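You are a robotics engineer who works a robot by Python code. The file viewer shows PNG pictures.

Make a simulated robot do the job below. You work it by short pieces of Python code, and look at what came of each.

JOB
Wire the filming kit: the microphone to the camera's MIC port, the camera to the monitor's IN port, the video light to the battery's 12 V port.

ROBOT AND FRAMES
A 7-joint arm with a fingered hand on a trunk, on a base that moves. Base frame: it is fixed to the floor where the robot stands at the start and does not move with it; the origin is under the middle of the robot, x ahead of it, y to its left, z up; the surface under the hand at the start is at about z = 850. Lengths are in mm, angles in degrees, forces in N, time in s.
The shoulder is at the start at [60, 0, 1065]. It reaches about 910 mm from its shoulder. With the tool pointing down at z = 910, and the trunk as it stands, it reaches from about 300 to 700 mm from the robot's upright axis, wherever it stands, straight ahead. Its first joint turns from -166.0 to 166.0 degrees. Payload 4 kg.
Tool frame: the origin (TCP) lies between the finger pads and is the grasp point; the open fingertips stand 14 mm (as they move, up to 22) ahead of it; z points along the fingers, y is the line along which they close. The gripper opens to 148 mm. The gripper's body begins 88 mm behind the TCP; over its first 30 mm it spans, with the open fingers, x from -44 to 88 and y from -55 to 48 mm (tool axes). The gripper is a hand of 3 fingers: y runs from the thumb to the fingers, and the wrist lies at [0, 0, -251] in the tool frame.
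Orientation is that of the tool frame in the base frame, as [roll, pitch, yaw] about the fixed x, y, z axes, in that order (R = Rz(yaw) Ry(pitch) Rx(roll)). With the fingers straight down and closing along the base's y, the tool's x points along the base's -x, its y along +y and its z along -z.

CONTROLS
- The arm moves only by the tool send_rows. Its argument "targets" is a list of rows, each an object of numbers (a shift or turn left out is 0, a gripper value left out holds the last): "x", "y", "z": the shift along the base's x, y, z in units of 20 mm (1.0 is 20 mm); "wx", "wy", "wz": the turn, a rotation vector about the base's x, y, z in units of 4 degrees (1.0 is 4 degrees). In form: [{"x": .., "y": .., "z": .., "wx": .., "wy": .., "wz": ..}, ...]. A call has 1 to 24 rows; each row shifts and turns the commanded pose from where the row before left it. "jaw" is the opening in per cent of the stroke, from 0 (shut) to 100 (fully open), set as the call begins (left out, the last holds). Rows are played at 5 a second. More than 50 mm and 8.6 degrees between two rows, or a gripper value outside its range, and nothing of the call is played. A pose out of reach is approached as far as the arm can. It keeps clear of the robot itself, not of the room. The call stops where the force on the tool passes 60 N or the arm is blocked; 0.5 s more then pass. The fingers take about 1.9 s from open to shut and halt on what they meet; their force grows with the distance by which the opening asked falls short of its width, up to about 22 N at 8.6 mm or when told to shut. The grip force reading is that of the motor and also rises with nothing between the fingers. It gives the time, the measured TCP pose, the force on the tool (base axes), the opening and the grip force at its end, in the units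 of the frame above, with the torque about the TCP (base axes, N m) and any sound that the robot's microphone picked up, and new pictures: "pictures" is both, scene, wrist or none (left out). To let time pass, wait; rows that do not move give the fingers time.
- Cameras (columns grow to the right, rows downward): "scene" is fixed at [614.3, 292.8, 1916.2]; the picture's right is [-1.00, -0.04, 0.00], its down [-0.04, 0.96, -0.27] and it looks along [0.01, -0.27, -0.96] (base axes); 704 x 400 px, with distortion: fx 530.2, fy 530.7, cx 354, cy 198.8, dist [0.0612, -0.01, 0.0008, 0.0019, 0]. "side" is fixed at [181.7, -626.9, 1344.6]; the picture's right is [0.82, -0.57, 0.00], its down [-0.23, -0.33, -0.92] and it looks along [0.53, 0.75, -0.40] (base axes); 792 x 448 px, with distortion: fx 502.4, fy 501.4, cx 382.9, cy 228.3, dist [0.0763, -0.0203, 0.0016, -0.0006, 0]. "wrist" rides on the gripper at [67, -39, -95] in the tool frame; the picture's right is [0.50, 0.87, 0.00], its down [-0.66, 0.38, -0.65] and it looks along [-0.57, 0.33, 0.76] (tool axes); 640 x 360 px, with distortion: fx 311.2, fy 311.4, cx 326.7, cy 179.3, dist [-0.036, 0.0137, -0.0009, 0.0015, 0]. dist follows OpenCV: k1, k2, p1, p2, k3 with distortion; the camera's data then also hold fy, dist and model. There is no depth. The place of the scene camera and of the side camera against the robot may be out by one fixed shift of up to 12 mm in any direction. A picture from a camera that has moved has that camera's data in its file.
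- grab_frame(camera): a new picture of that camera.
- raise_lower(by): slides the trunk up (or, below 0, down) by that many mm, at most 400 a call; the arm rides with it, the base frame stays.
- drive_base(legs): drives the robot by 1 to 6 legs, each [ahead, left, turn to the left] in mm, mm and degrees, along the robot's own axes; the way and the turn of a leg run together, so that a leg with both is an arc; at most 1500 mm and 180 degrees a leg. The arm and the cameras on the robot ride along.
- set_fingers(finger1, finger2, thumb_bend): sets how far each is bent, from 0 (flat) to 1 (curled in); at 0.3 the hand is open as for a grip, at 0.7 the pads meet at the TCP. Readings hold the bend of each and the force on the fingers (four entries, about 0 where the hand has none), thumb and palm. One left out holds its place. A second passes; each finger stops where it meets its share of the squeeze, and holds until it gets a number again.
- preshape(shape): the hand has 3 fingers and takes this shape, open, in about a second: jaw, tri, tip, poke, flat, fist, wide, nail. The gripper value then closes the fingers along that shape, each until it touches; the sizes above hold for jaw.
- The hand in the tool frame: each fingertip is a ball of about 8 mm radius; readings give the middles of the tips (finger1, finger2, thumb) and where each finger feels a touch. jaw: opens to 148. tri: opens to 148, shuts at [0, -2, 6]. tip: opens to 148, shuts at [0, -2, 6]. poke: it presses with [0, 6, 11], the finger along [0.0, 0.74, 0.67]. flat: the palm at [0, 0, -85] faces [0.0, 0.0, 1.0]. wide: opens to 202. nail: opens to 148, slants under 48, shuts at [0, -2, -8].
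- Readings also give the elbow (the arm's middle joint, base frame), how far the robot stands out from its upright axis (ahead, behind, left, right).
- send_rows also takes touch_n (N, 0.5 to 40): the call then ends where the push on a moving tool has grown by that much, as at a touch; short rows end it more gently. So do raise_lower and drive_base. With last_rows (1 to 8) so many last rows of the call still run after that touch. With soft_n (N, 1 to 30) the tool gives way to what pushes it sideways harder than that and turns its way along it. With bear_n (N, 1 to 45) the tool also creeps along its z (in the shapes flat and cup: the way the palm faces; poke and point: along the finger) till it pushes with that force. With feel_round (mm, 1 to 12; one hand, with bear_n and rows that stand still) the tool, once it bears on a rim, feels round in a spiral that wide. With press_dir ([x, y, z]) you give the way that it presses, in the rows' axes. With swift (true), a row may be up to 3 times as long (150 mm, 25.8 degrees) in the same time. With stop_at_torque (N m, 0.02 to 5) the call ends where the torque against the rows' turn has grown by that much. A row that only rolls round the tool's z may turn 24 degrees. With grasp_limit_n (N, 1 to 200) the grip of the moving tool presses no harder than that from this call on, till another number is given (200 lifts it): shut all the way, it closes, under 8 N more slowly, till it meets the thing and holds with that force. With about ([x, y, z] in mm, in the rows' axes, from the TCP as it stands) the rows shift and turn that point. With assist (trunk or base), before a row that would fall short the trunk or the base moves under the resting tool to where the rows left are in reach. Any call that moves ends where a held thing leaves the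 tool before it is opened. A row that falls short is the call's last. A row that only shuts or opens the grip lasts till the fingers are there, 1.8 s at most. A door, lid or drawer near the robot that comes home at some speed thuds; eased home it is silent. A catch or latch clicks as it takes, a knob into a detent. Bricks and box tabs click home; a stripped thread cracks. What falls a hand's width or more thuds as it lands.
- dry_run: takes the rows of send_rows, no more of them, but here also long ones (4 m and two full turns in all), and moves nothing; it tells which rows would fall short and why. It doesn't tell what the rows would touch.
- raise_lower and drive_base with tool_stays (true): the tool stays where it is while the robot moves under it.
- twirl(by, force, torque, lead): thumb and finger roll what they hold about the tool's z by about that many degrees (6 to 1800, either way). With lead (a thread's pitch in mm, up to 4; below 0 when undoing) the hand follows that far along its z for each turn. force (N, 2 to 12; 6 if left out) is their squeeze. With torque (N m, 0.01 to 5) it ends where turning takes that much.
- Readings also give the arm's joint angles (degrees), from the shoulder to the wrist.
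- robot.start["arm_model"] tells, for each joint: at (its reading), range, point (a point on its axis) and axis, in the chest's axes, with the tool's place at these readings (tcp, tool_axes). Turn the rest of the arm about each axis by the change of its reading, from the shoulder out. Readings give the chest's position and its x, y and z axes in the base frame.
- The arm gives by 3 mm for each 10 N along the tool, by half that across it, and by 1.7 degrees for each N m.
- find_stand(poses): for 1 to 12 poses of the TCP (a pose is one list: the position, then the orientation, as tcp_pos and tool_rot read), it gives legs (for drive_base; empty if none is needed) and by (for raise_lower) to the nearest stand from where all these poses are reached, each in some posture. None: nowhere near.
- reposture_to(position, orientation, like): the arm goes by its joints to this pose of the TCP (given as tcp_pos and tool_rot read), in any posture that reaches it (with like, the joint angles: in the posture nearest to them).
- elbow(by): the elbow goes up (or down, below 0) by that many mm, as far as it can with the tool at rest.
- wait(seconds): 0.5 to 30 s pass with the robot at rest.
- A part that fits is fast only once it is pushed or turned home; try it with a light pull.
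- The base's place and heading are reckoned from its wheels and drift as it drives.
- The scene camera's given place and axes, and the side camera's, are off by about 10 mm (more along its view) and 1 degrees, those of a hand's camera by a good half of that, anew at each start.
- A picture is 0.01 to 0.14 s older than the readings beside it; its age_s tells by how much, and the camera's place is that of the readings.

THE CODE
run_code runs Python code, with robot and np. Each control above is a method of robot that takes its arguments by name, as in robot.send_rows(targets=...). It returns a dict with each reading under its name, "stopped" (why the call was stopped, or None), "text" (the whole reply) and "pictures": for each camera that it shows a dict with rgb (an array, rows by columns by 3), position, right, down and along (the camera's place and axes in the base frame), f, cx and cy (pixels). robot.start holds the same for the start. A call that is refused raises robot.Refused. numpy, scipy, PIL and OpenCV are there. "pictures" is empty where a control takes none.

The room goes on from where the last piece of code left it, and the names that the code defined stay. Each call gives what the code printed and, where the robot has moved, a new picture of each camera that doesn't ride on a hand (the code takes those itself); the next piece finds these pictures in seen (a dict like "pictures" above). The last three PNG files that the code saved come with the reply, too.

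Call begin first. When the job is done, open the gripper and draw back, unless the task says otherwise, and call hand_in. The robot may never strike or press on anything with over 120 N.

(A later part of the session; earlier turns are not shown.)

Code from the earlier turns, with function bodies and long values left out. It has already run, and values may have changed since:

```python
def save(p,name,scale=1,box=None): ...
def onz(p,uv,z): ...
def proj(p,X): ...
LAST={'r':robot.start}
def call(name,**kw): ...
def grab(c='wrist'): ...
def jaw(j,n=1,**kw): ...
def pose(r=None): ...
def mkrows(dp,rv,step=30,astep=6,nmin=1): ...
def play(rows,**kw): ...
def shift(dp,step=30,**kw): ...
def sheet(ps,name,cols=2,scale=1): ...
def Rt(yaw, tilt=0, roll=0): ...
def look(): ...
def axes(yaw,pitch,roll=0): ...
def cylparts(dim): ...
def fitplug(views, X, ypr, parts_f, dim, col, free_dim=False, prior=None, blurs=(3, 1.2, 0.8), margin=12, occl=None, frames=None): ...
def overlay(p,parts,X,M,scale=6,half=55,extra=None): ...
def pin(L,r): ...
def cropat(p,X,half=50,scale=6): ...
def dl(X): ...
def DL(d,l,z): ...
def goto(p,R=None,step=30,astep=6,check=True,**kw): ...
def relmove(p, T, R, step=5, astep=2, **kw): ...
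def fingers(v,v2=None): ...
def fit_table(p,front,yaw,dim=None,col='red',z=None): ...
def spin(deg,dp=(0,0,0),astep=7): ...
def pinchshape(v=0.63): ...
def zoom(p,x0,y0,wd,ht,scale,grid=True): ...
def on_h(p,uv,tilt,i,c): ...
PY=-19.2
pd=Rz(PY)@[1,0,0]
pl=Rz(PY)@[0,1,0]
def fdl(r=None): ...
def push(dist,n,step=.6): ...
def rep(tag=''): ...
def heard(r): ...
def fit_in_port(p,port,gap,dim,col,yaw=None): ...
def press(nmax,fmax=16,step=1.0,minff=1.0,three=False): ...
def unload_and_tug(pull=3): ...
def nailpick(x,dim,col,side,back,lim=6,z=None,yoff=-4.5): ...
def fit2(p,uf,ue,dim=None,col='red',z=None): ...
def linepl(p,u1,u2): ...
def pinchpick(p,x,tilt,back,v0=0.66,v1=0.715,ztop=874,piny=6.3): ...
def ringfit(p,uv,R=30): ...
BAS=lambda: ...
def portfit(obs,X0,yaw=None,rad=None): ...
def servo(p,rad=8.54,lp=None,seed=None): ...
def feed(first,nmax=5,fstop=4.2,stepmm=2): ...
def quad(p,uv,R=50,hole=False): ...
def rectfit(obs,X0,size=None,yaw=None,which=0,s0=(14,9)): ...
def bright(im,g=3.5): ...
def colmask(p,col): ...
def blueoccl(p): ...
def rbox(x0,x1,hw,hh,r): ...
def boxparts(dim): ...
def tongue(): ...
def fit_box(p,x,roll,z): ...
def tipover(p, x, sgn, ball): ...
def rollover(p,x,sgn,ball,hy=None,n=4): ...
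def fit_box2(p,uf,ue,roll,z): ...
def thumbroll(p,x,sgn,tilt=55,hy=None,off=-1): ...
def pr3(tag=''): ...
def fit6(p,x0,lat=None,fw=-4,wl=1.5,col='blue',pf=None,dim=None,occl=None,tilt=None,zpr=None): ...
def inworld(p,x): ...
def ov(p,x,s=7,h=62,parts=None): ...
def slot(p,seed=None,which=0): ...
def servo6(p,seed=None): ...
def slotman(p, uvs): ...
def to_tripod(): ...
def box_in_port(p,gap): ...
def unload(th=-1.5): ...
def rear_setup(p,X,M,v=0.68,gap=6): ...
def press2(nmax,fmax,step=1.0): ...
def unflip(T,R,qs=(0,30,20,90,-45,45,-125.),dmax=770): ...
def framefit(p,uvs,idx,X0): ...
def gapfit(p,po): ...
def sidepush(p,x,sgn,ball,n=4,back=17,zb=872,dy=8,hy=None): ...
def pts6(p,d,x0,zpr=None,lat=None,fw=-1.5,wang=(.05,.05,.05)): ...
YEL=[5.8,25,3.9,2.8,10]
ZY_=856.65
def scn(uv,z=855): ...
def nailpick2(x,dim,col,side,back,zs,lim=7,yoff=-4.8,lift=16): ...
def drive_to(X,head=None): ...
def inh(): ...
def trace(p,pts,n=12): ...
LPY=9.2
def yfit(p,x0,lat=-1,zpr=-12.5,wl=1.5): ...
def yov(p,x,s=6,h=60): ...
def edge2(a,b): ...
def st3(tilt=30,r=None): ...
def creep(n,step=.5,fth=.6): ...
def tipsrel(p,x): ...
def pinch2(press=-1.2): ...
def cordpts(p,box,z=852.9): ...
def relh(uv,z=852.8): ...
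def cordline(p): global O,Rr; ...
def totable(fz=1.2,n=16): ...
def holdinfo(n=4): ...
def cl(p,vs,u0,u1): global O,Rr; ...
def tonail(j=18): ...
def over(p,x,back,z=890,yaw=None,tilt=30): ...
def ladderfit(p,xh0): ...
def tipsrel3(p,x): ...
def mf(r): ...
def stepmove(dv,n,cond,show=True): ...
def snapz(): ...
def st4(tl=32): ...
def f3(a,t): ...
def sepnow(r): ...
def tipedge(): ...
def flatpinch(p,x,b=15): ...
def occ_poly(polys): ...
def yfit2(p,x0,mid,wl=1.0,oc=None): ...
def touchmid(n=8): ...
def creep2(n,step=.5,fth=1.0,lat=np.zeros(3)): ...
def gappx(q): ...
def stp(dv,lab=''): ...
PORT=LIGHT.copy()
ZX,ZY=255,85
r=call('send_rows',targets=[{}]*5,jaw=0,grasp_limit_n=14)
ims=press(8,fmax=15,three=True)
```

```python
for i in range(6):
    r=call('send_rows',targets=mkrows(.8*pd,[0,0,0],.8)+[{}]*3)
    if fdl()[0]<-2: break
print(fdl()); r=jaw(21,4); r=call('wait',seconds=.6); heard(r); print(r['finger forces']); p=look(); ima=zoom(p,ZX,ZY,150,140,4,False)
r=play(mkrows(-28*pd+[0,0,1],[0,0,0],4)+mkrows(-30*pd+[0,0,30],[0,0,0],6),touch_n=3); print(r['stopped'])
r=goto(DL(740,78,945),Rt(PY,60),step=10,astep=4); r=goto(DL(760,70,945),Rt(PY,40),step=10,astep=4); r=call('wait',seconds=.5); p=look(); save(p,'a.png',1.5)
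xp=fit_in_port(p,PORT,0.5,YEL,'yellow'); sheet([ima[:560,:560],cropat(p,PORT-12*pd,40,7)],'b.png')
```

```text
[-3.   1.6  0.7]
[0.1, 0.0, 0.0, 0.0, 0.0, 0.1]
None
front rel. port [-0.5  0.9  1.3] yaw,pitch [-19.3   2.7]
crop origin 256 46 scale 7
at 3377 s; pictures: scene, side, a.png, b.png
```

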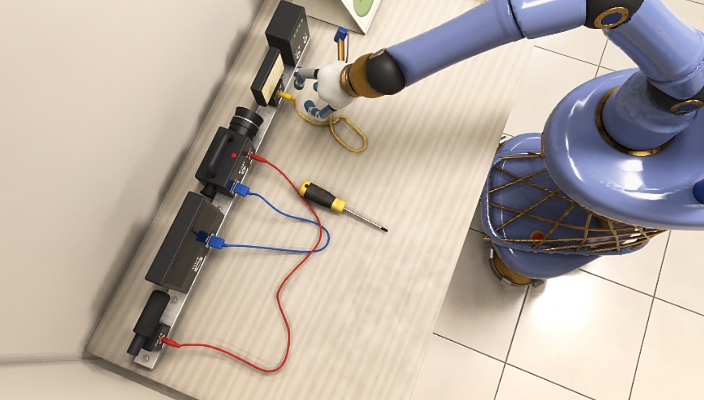

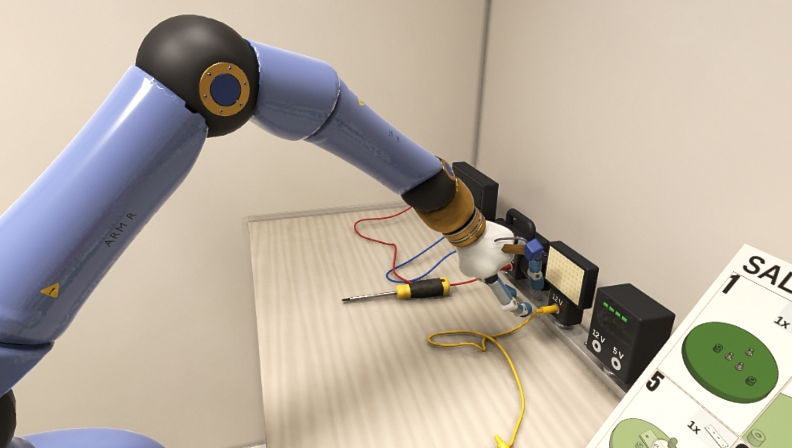

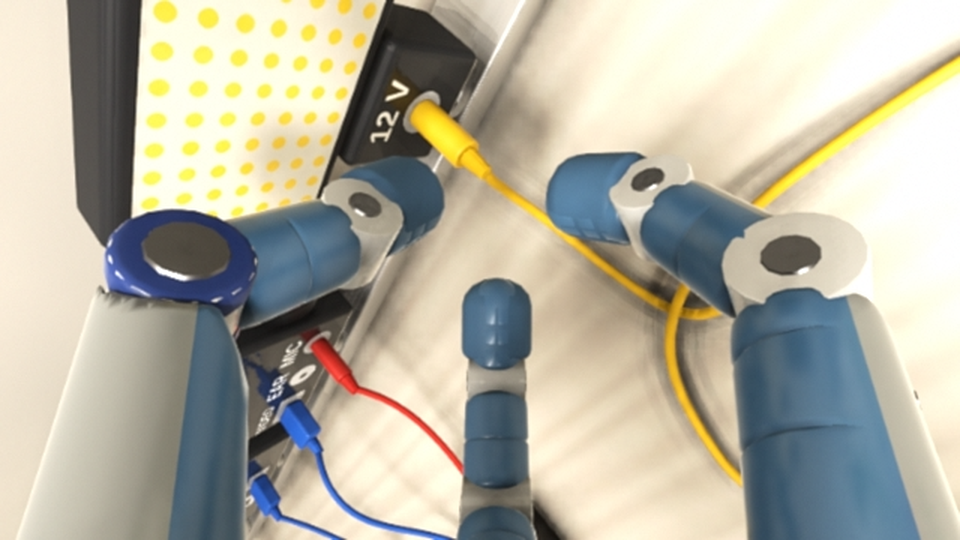

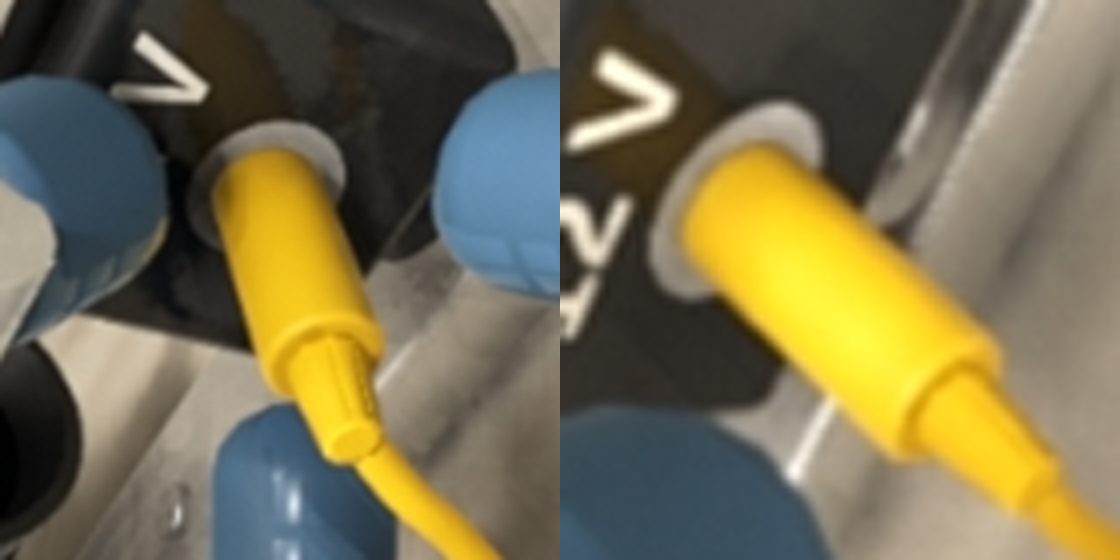

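```python
r=goto(DL(690,40,965),Rt(PY,25),step=14,astep=4); r=goto(DL(650,-30,965),Rt(PY-10,0),step=14,astep=4); print(r['joint angles'])
tonail(15); print(robot.start['arm_model']['range'])
r=spin(-70,dp=-30*pl); print(r['joint angles'])
r=call('wait',seconds=.5); p=look(); save(p,'a.png',1.5); print(proj(p,DL(640,-125,ZY_)))
```

```text
[24.0, 37.5, 27.3, 77.2, -17.5, 69.6, -145.2]
[[16.5, 9.2, -7.9], [-17.7, 9.8, -7.8], [0.0, -19.1, -8.1]] 22.2
[[-164.0, 164.0], [-84.0, 118.0], [-147.0, 147.0], [2.0, 147.0], [-164.0, 164.0], [-115.0, 115.0], [-172.0, 172.0]]
[18.3, 34.7, 12.6, 78.4, -7.5, 68.1, -85.1]
[[252.4 -24.9]]
at 3392 s; pictures: scene, side, a.png
```

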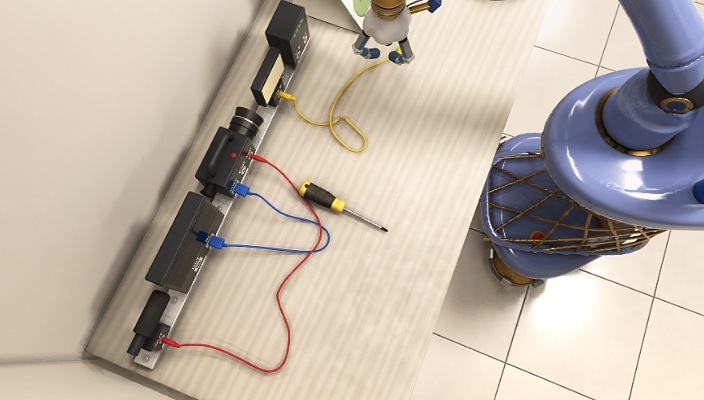

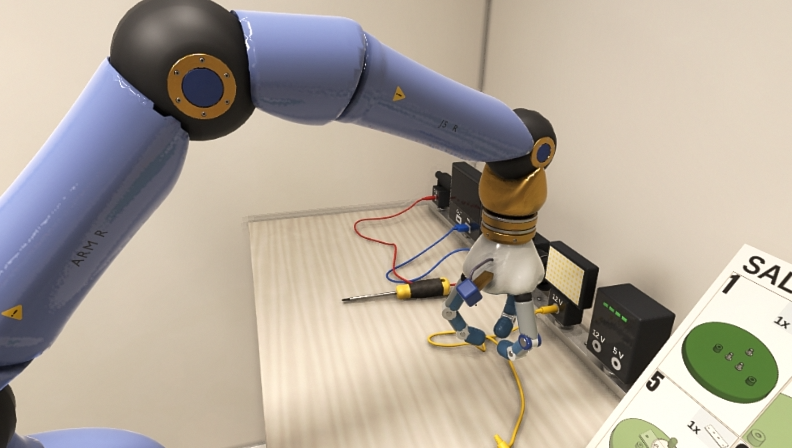

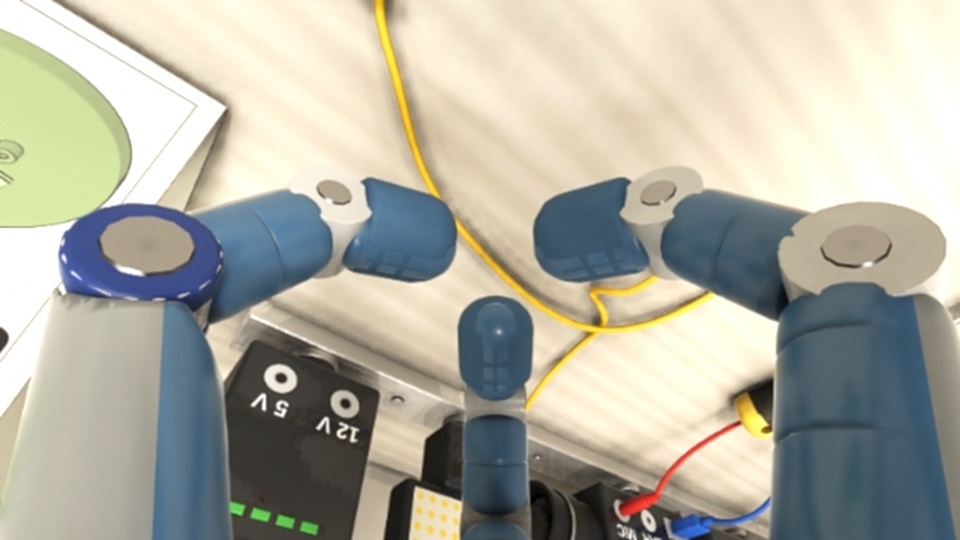

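```python
r=spin(-80,dp=DL(625,-110,950)-pose()[0]); print(r['joint angles']); r=goto(DL(628,-122,905),Rt(-179,0),step=10); r=call('wait',seconds=.5); p=look(); save(p,'a.png',2); print(proj(p,DL(640,-135,ZY_)))
```

```text
[12.1, 29.7, -4.6, 89.2, 3.2, 61.2, -17.3]
[[324.7 136.5]]
at 3396 s; pictures: scene, side, a.png
```

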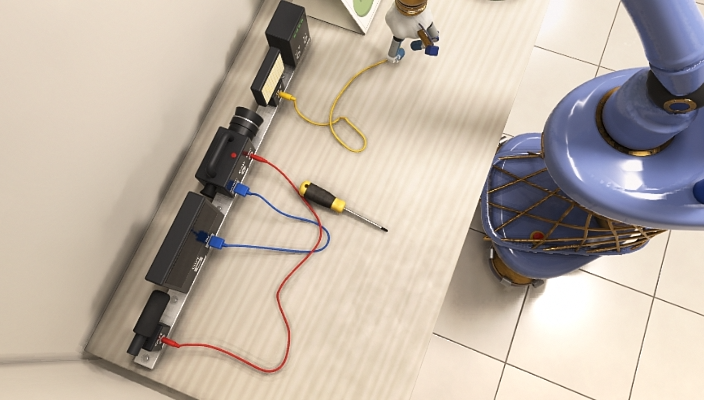

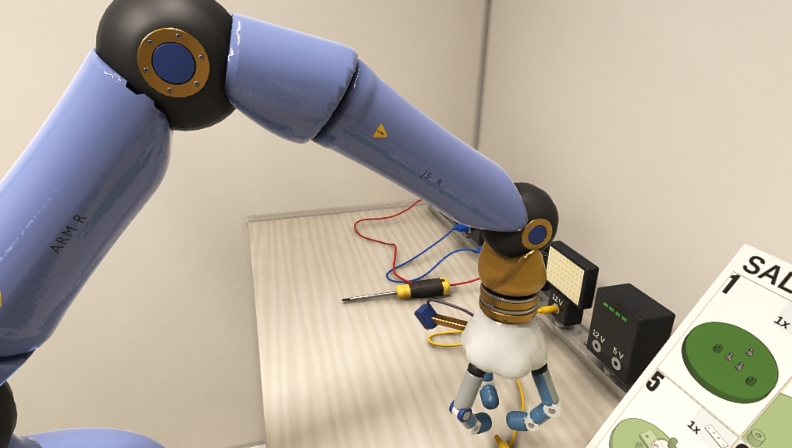

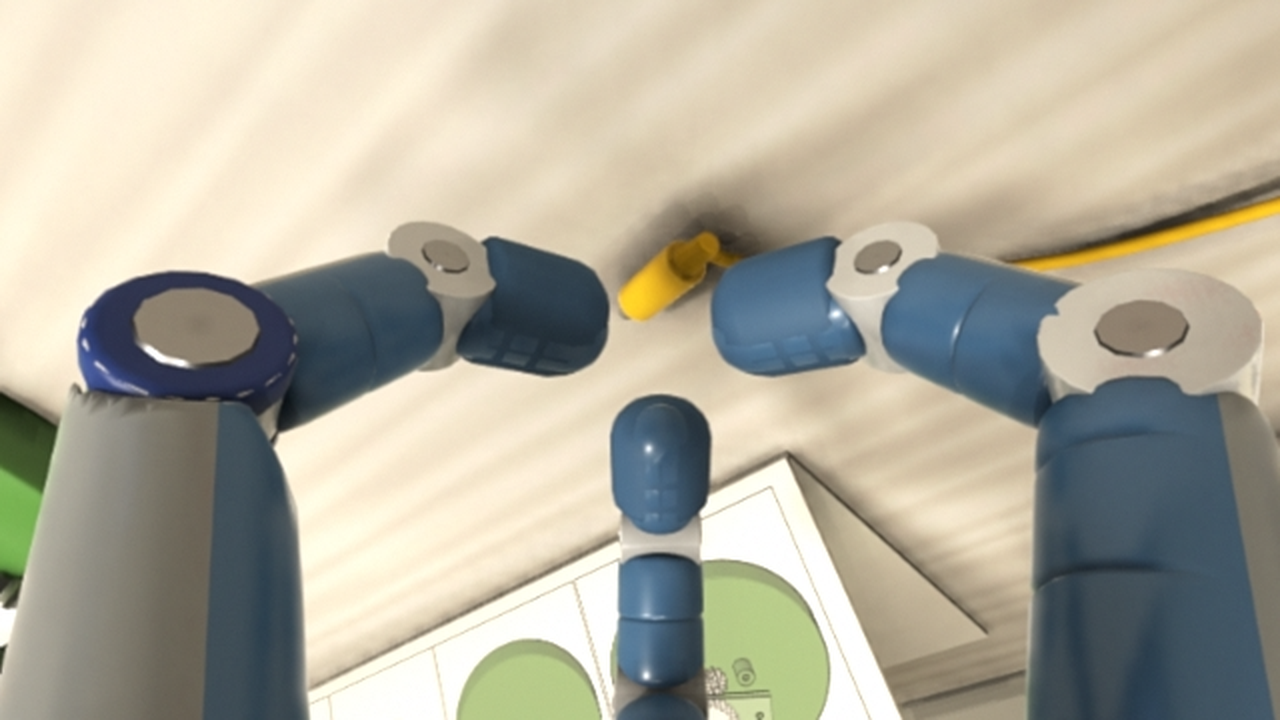

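```python
F0=onz(p,(317,150),ZY_); T0=onz(p,(354,121),ZY_); yw=np.degrees(np.arctan2(*(F0-T0)[[1,0]])); print(dl(F0),dl(T0),yw,np.linalg.norm(F0-T0))
xa=fit_table(p,F0,yw,YEL,'yellow',ZY_); print(xa,dl(xa[:3])); save(overlay(p,cylparts(YEL)+pin(LPY,2.75),xa[:3],axes(*xa[3:5]),6,60),'a.png')
for uv in [(366,130),(515,132),(580,121),(638,104)]: print(((onz(p,uv,853)-xa[:3])@axes(xa[3],0)).round(1))
```

```text
[ 644.1 -143.9  856.6] [ 642.2 -117.4  856.6] -105.28989287484428 26.512864445614042
[ 558.6 -354.   856.5 -106.4   -0. ] [ 644.7 -147.2  856.5]
[-29.9   9.4  -3.5]
[-88.7  64.1  -3.5]
[-116.9   80.3   -3.5]
[-141.4   89.2   -3.5]
at 3396 s; pictures: a.png
```

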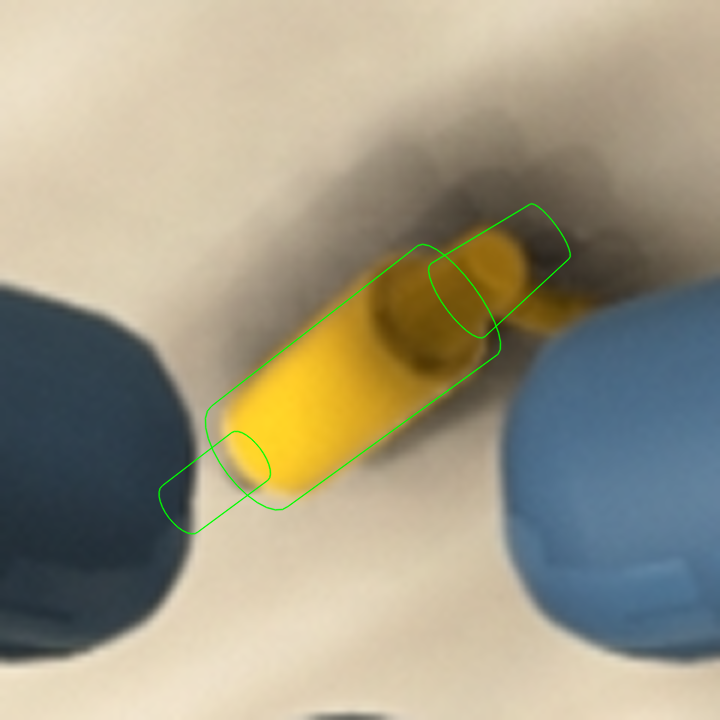

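```python
def nosefit(ps,X,yaw,pitch,occl=None):
    def prior(x):
        a=axes(x[3],x[4])[:,0]; c=x[:3]+(LPY-2.75)*a; low=min(c[2]-2.75,x[2]-5.8*np.cos(np.radians(x[4])))
        return np.array([(low-850.85)*3])
    return fitplug(ps,X,[yaw,pitch],cylparts,YEL,'yellow',prior=prior,blurs=(2,1,.8),occl=occl)[0]
ims=[]
for pt in (-20,-35):
    x_=nosefit([p],onz(p,(319,149),858),-100,pt); print(x_,dl(x_[:3])); ims.append(overlay(p,cylparts(YEL)+pin(LPY,2.75),x_[:3],axes(*x_[3:5]),6,50))
sheet(ims,'a.png'); save(zoom(grab('side'),470,400,70,48,12),'b.png')
```

```text
[ 559.8 -350.8  856.1  -93.4  -23.2] [ 644.8 -143.8  856.1]
[ 559.8 -350.9  856.   -93.4  -23.3] [ 644.8 -143.9  856. ]
at 3396 s; pictures: a.png, b.png
```

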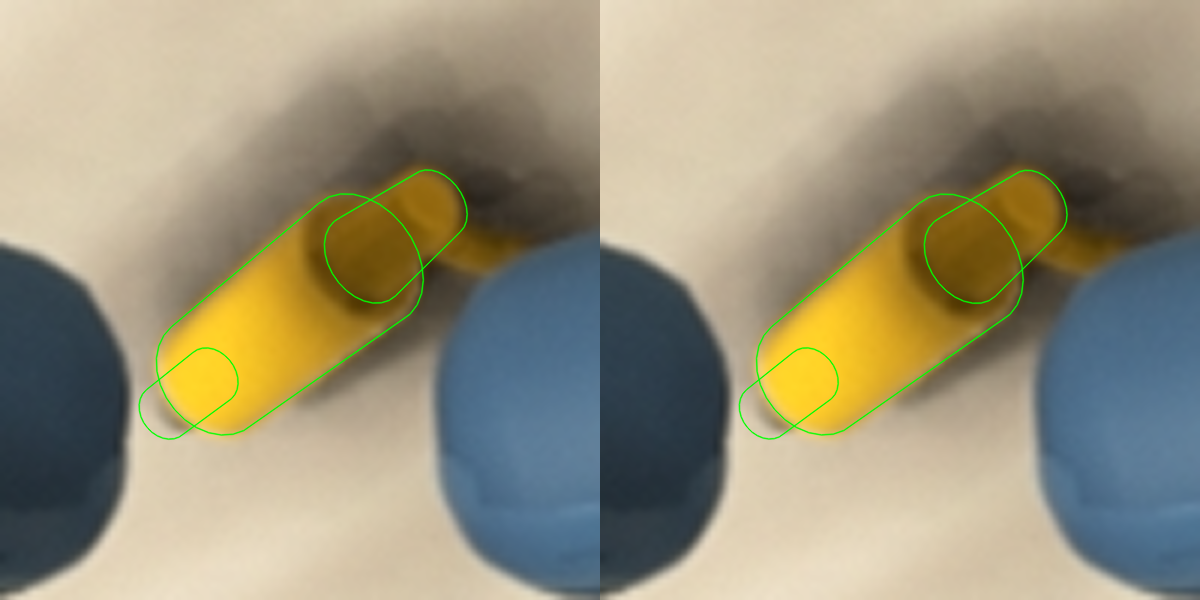

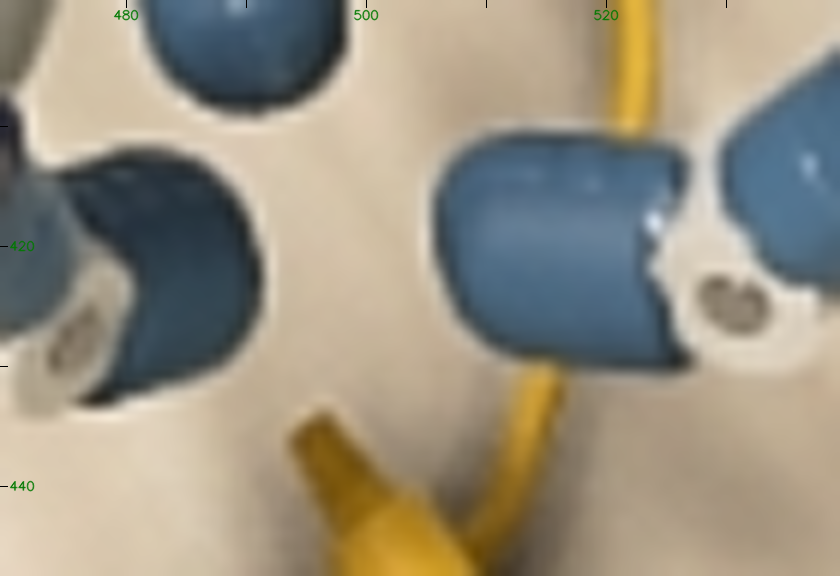

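```python
xa=x_.copy(); r=shift([0,0,50],step=10); r=spin(85.6); pinchshape(0.63); r=LAST['r']; print(r['fingertips'],r['bend'],r['joint angles'])
PC=np.array([0,7.0,5.7]); Ra=Rt(xa[3],11); Ga=xa[:3]-15*axes(xa[3],xa[4])[:,0]; print(dl(Ga))
r=goto(Ga-Ra@PC+[0,0,28],Ra,step=8,astep=3); r=fingers(0.652); r=call('wait',seconds=.5); p=look(); x_=nosefit([p],xa[:3],xa[3],xa[4]); print(x_,dl(x_[:3]))
save(p,'a.png',2); save(overlay(p,cylparts(YEL)+pin(LPY,2.75),x_[:3],axes(*x_[3:5]),6,60),'b.png')
```

```text
[[19.8, 10.4, 6.4], [-18.0, 10.0, 6.7], [-0.1, 28.4, -37.9]] [0.63, 0.63, 1.0] [25.9, 29.9, 13.2, 88.3, -7.2, 62.6, -97.1]
[ 641.  -130.6  861.9]
[ 558.  -353.3  856.3  -88.7  -25.2] [ 643.9 -146.8  856.3]
at 3410 s; pictures: scene, side, a.png, b.png
```

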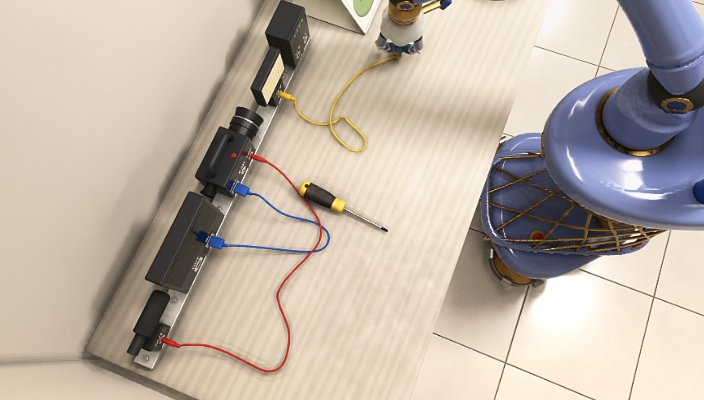

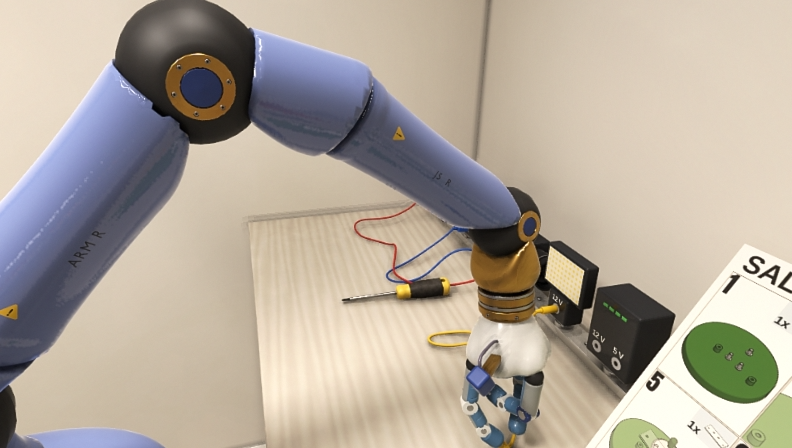

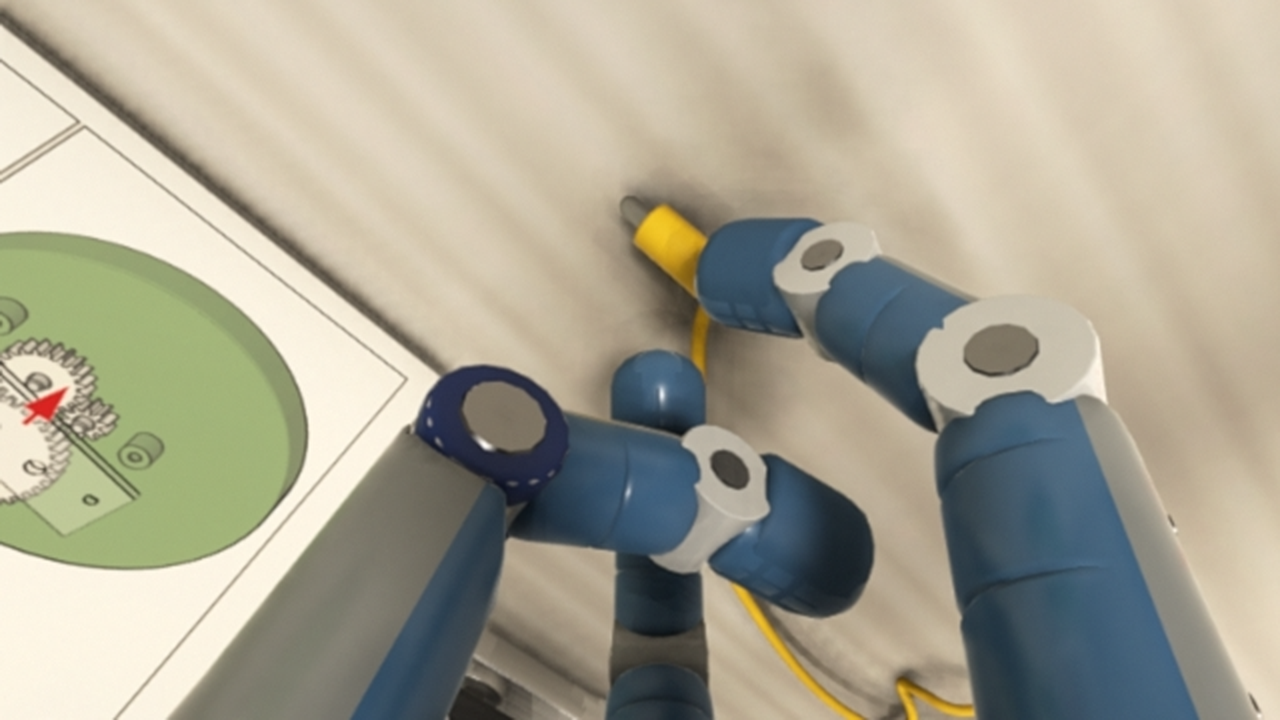

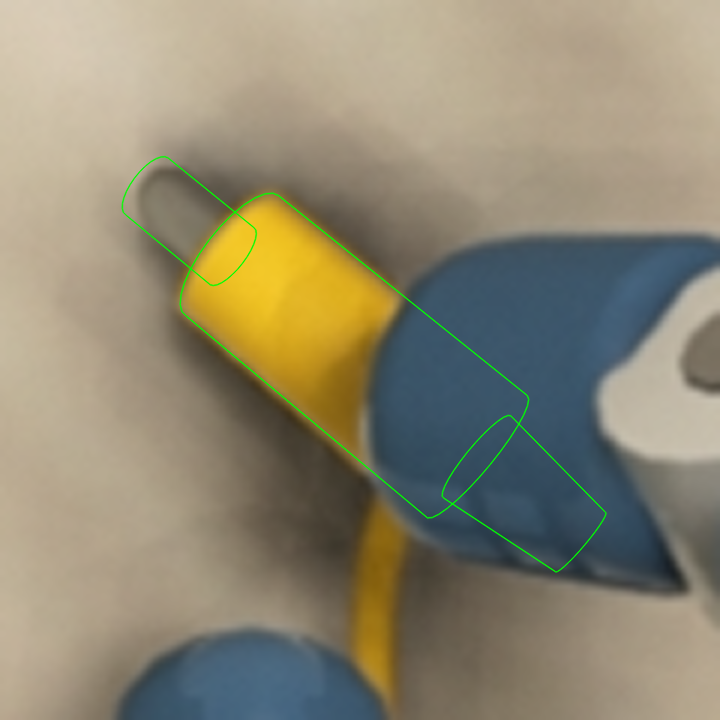

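```python
xa=np.r_[x_[:3],-91,-24.3]
for uv in [(351,156),(349,168),(349,182),(372,298)]: print(((onz(p,uv,852.8)-xa[:3])@axes(xa[3],0)).round(1))
Ra=Rt(xa[3],11); Ga=xa[:3]-15*axes(xa[3],xa[4])[:,0]
r=relmove(p,Ga-Ra@PC+[0,0,9],Ra,step=4,astep=2); r=call('wait',seconds=.5); p=look(); x_=nosefit([p],xa[:3],xa[3],xa[4]); print(x_,dl(x_[:3])); print(tipsrel3(p,x_))
save(overlay(p,cylparts(YEL)+pin(LPY,2.75),x_[:3],axes(*x_[3:5]),5,80),'b.png')
```

```text
[-22.8  15.7  -3.5]
[-25.7  22.7  -3.5]
[-30.3  30.5  -3.5]
[-97.6 111.4  -3.5]
[ 558.5 -352.4  856.2  -91.8  -22.9] [ 644.1 -145.7  856.2]
[[-19.8 -15.7   8.1]
 [-20.   13.7   7.9]]
at 3412 s; pictures: scene, side, b.png
```

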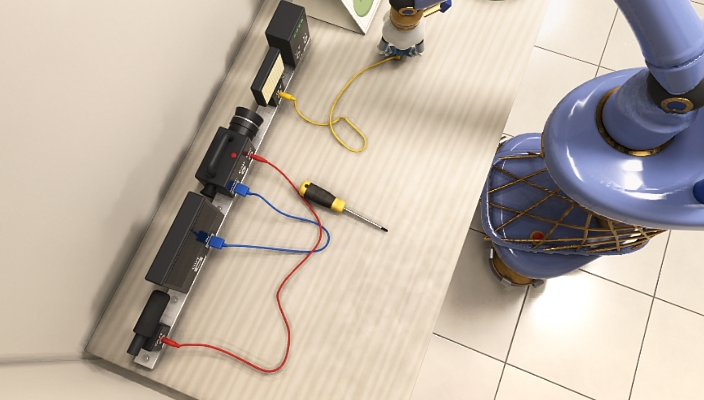

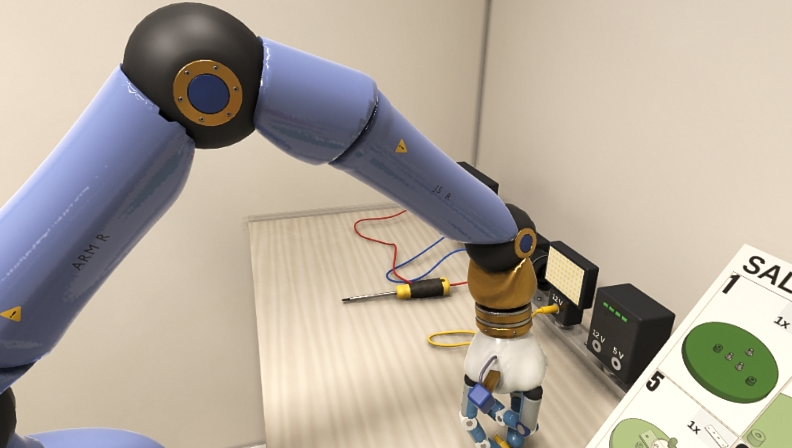

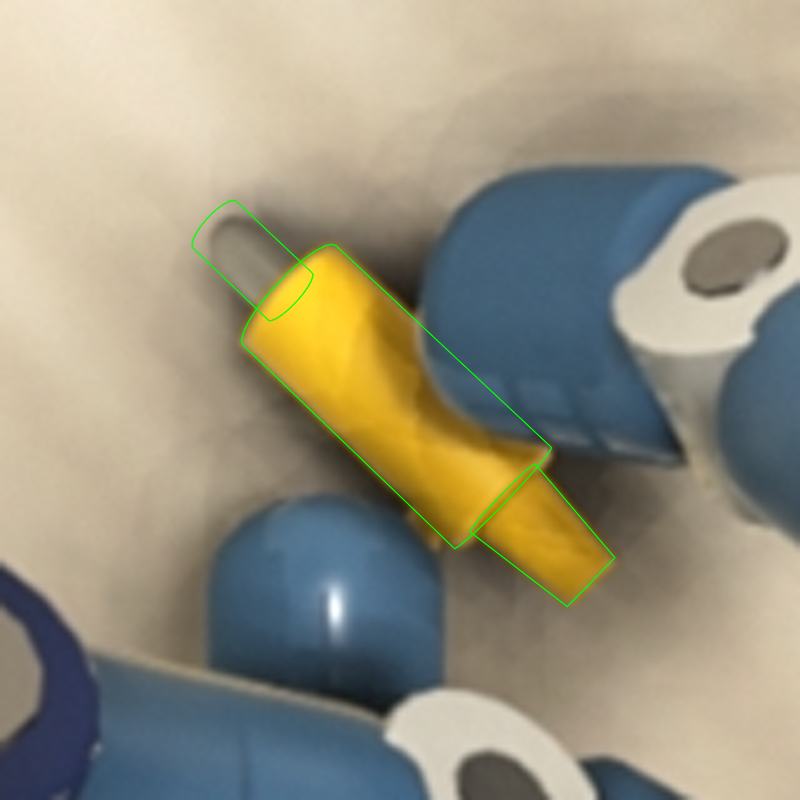

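```python
xa=np.r_[x_[:3],-91.5,-23.5]; Ma=axes(xa[3],xa[4]); m=tipsrel3(p,xa).mean(0); dv=Ma@(np.array([-15.3,0,-1.0])-m); print(dv)
r=shift([dv[0],dv[1],-2],step=2); r=shift([0,0,dv[2]+2],step=1.0,touch_n=1.5); r=call('wait',seconds=.6); st3(35)
p=look(); x_=nosefit([p],xa[:3],xa[3],xa[4]); print(x_,dl(x_[:3])); print(tipsrel3(p,x_))
save(overlay(p,cylparts(YEL)+pin(LPY,2.75),x_[:3],axes(*x_[3:5]),5,80),'b.png')
```

```text
[ 1.  -0.8 -9.9]
z 869.6 F [-0.16, -0.06, 0.18] ff [0.1, 0.1] sep 29.4 tips [ -3.8 -15.   -9.6] [-3.7 14.4 -9.8]  
[ 558.5 -352.5  856.3  -89.   -25.6] [ 644.1 -145.8  856.3]
[[-15.3 -13.6  -0.8]
 [-14.2  15.7  -0.4]]
at 3415 s; pictures: scene, side, b.png
```

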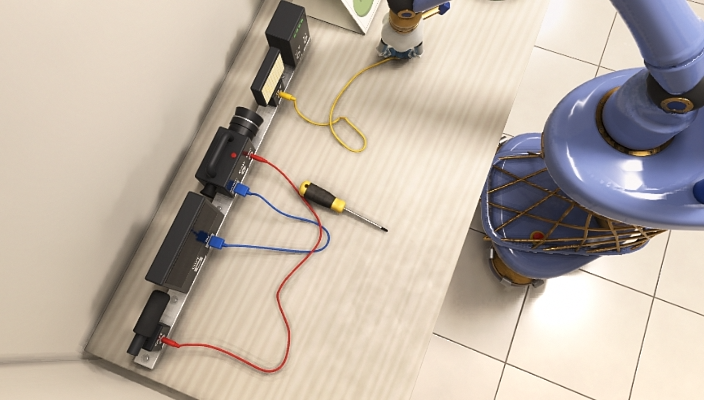

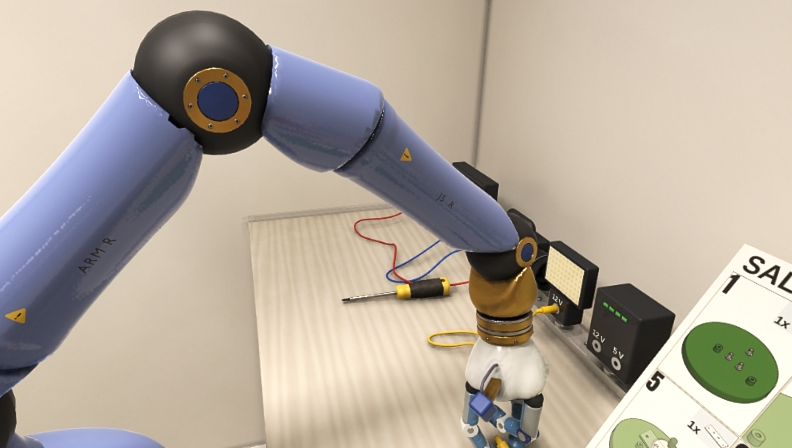

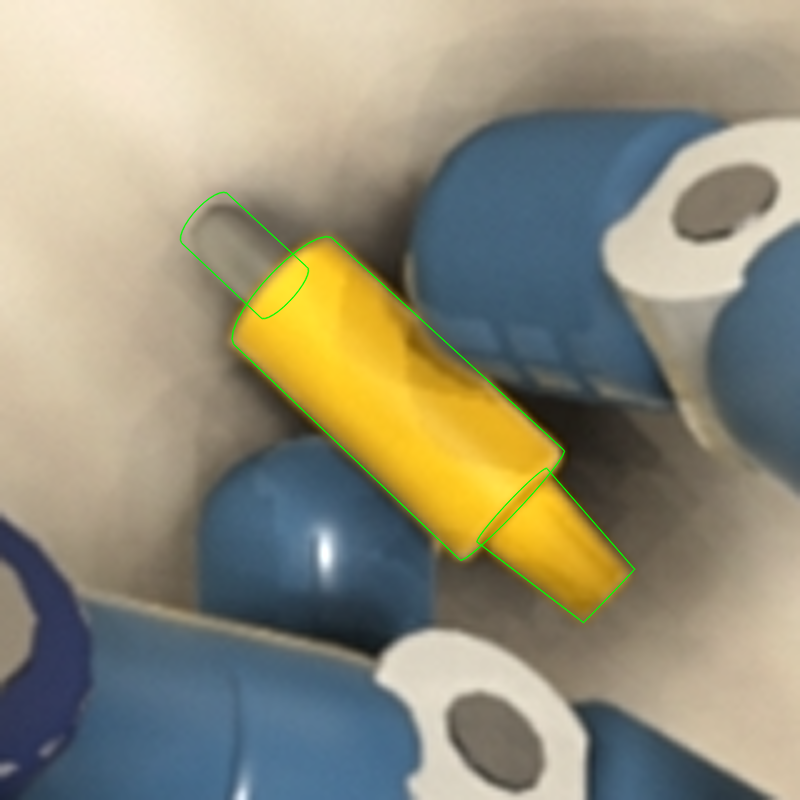

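```python
r=shift(Ma@np.array([-1.2,-.4,-0.9]),step=.7); r=call('wait',seconds=.5); st3(35); ims=[]; snapz()
r=fingers(0.682); st3(35); print(r['bend']); snapz(); r=call('wait',seconds=1); st3(35); print(r['bend']); snapz(); sheet(ims,'a.png',3)
```

```text
z 869.3 F [0.22, -0.3, -0.23] ff [0.1, 0.0] sep 29.4 tips [ -3.8 -15.   -9.6] [-3.7 14.4 -9.8]  
z 869.3 F [0.17, -0.08, -0.17] ff [7.1, 7.0] sep 22.3 tips [ -1.  -11.6  -8. ] [-1.9 10.7 -8.5] touch-tip [ 0.5  4.4 -0. ] [ 1.2 -6.1 -1.2] -  
[0.67, 0.67, 1.0]
z 869.3 F [0.09, -0.03, -0.12] ff [6.9, 7.0] sep 22.3 tips [ -1.  -11.6  -8. ] [-1.9 10.7 -8.5] touch-tip [-0.4  5.  -1.4] [ 1.3 -5.5 -0.5] -  
[0.67, 0.67, 1.0]
at 3419 s; pictures: scene, side, a.png
```

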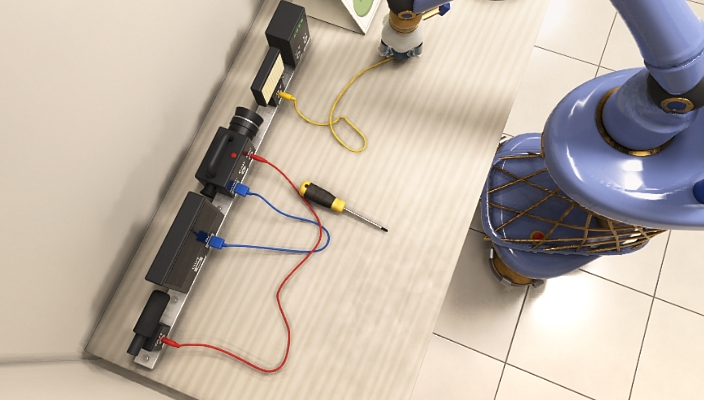

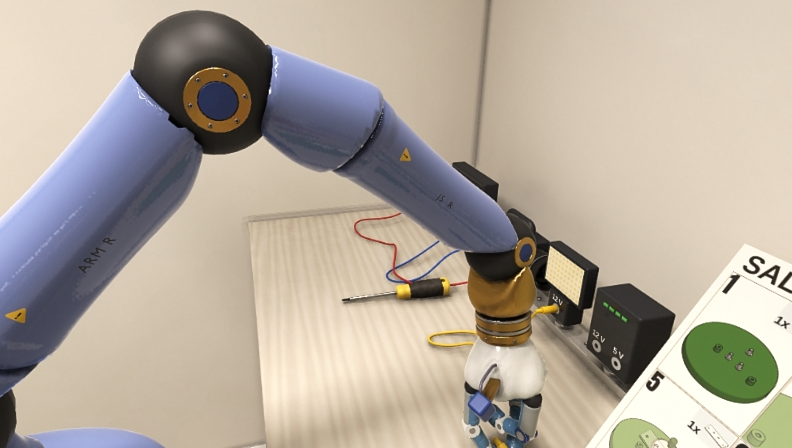

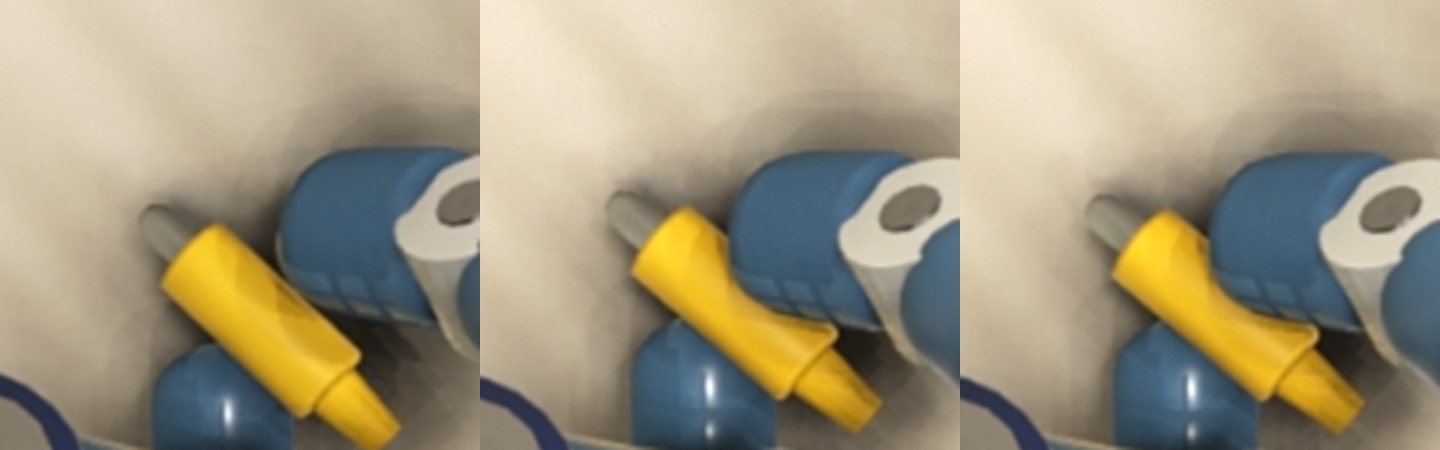

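```python
ims=[]; r=shift([0,0,10],step=2); st3(35); snapz()
if not r['stopped']:
    T0,_=pose(); r=goto(T0+[0,0,18]-12*pd,Rt(-85,34),step=3,astep=2.5); r=call('wait',seconds=.6); st3(35); snapz()
sheet(ims,'b.png'); p=look(); save(p,'a.png',1.5); print(LAST['r']['joint angles'])
```

```text
z 879.0 F [-0.2, 0.5, 0.0] ff [7.1, 7.1] sep 22.3 tips [ -1.  -11.6  -8. ] [-1.9 10.7 -8.5] touch-tip [-0.5  4.8  0.3] [ 0.7 -5.6 -0.7] -  
z 898.9 F [0.08, 0.09, -0.19] ff [7.1, 7.0] sep 22.2 tips [ -1.  -11.6  -8. ] [-2.2 10.5 -9. ] touch-tip [-0.4  4.8 -0.6] [ 1.8 -5.8  0.3] -  
[-1.4, 33.3, -4.6, 102.5, -43.6, 49.0, -65.7]
at 3424 s; pictures: scene, side, b.png, a.png
```

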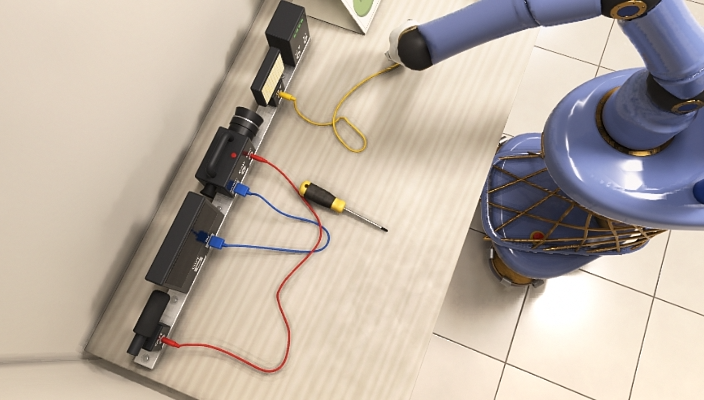

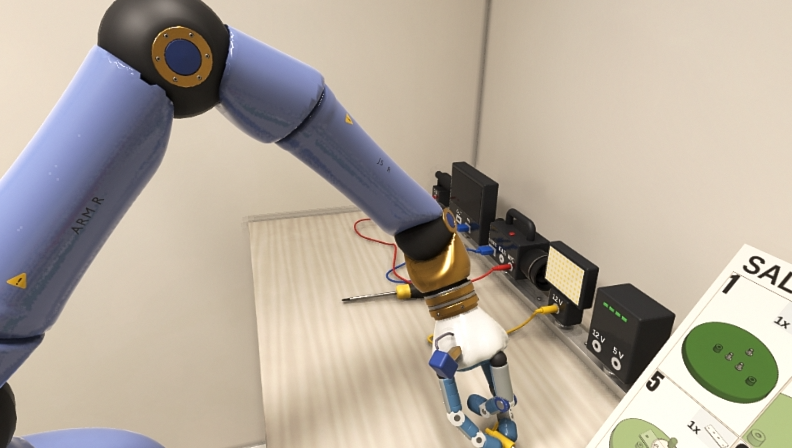

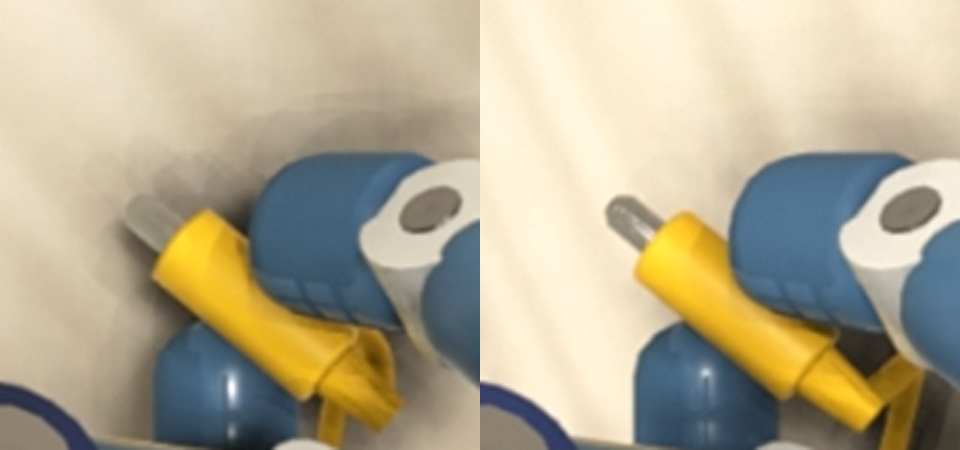

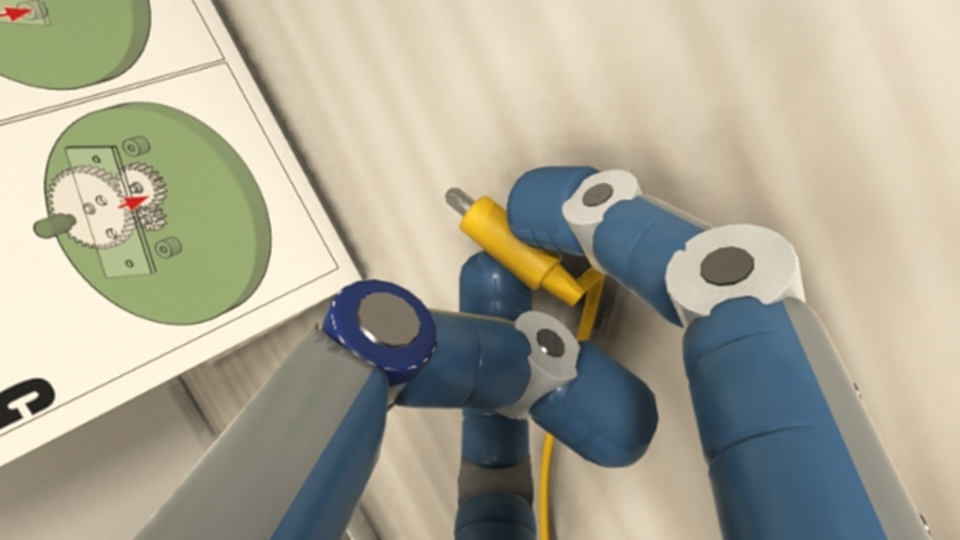

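```python
r=goto(DL(625,-70,905),Rt(-50,34),step=6,astep=3.5); st3(35); s1=zoom(grab('scene'),260,10,180,180,3)
r=goto(DL(715,-28,908),Rt(PY,34),step=7,astep=3); r=call('wait',seconds=.6); st3(35); p=look(); save(p,'a.png',1.5); sheet([s1,zoom(grab('scene'),260,10,180,180,3)],'b.png'); print(r['joint angles'])
```

```text
z 903.1 F [0.3, 0.2, -0.2] ff [7.1, 7.1] sep 22.2 tips [ -1.  -11.6  -8. ] [-2.2 10.5 -9. ] touch-tip [-0.3  4.8 -0.5] [ 0.6 -6.4 -1.2] -  
z 907.8 F [-0.1, 0.2, 0.01] ff [7.1, 7.2] sep 22.2 tips [ -1.  -11.6  -8. ] [-2.2 10.5 -9. ] touch-tip [-0.9  5.1 -0.3] [ 0.3 -5.6 -0.8] -  
[15.3, 32.2, 13.7, 103.3, -54.6, 18.7, -117.1]
at 3430 s; pictures: scene, side, a.png, b.png
```

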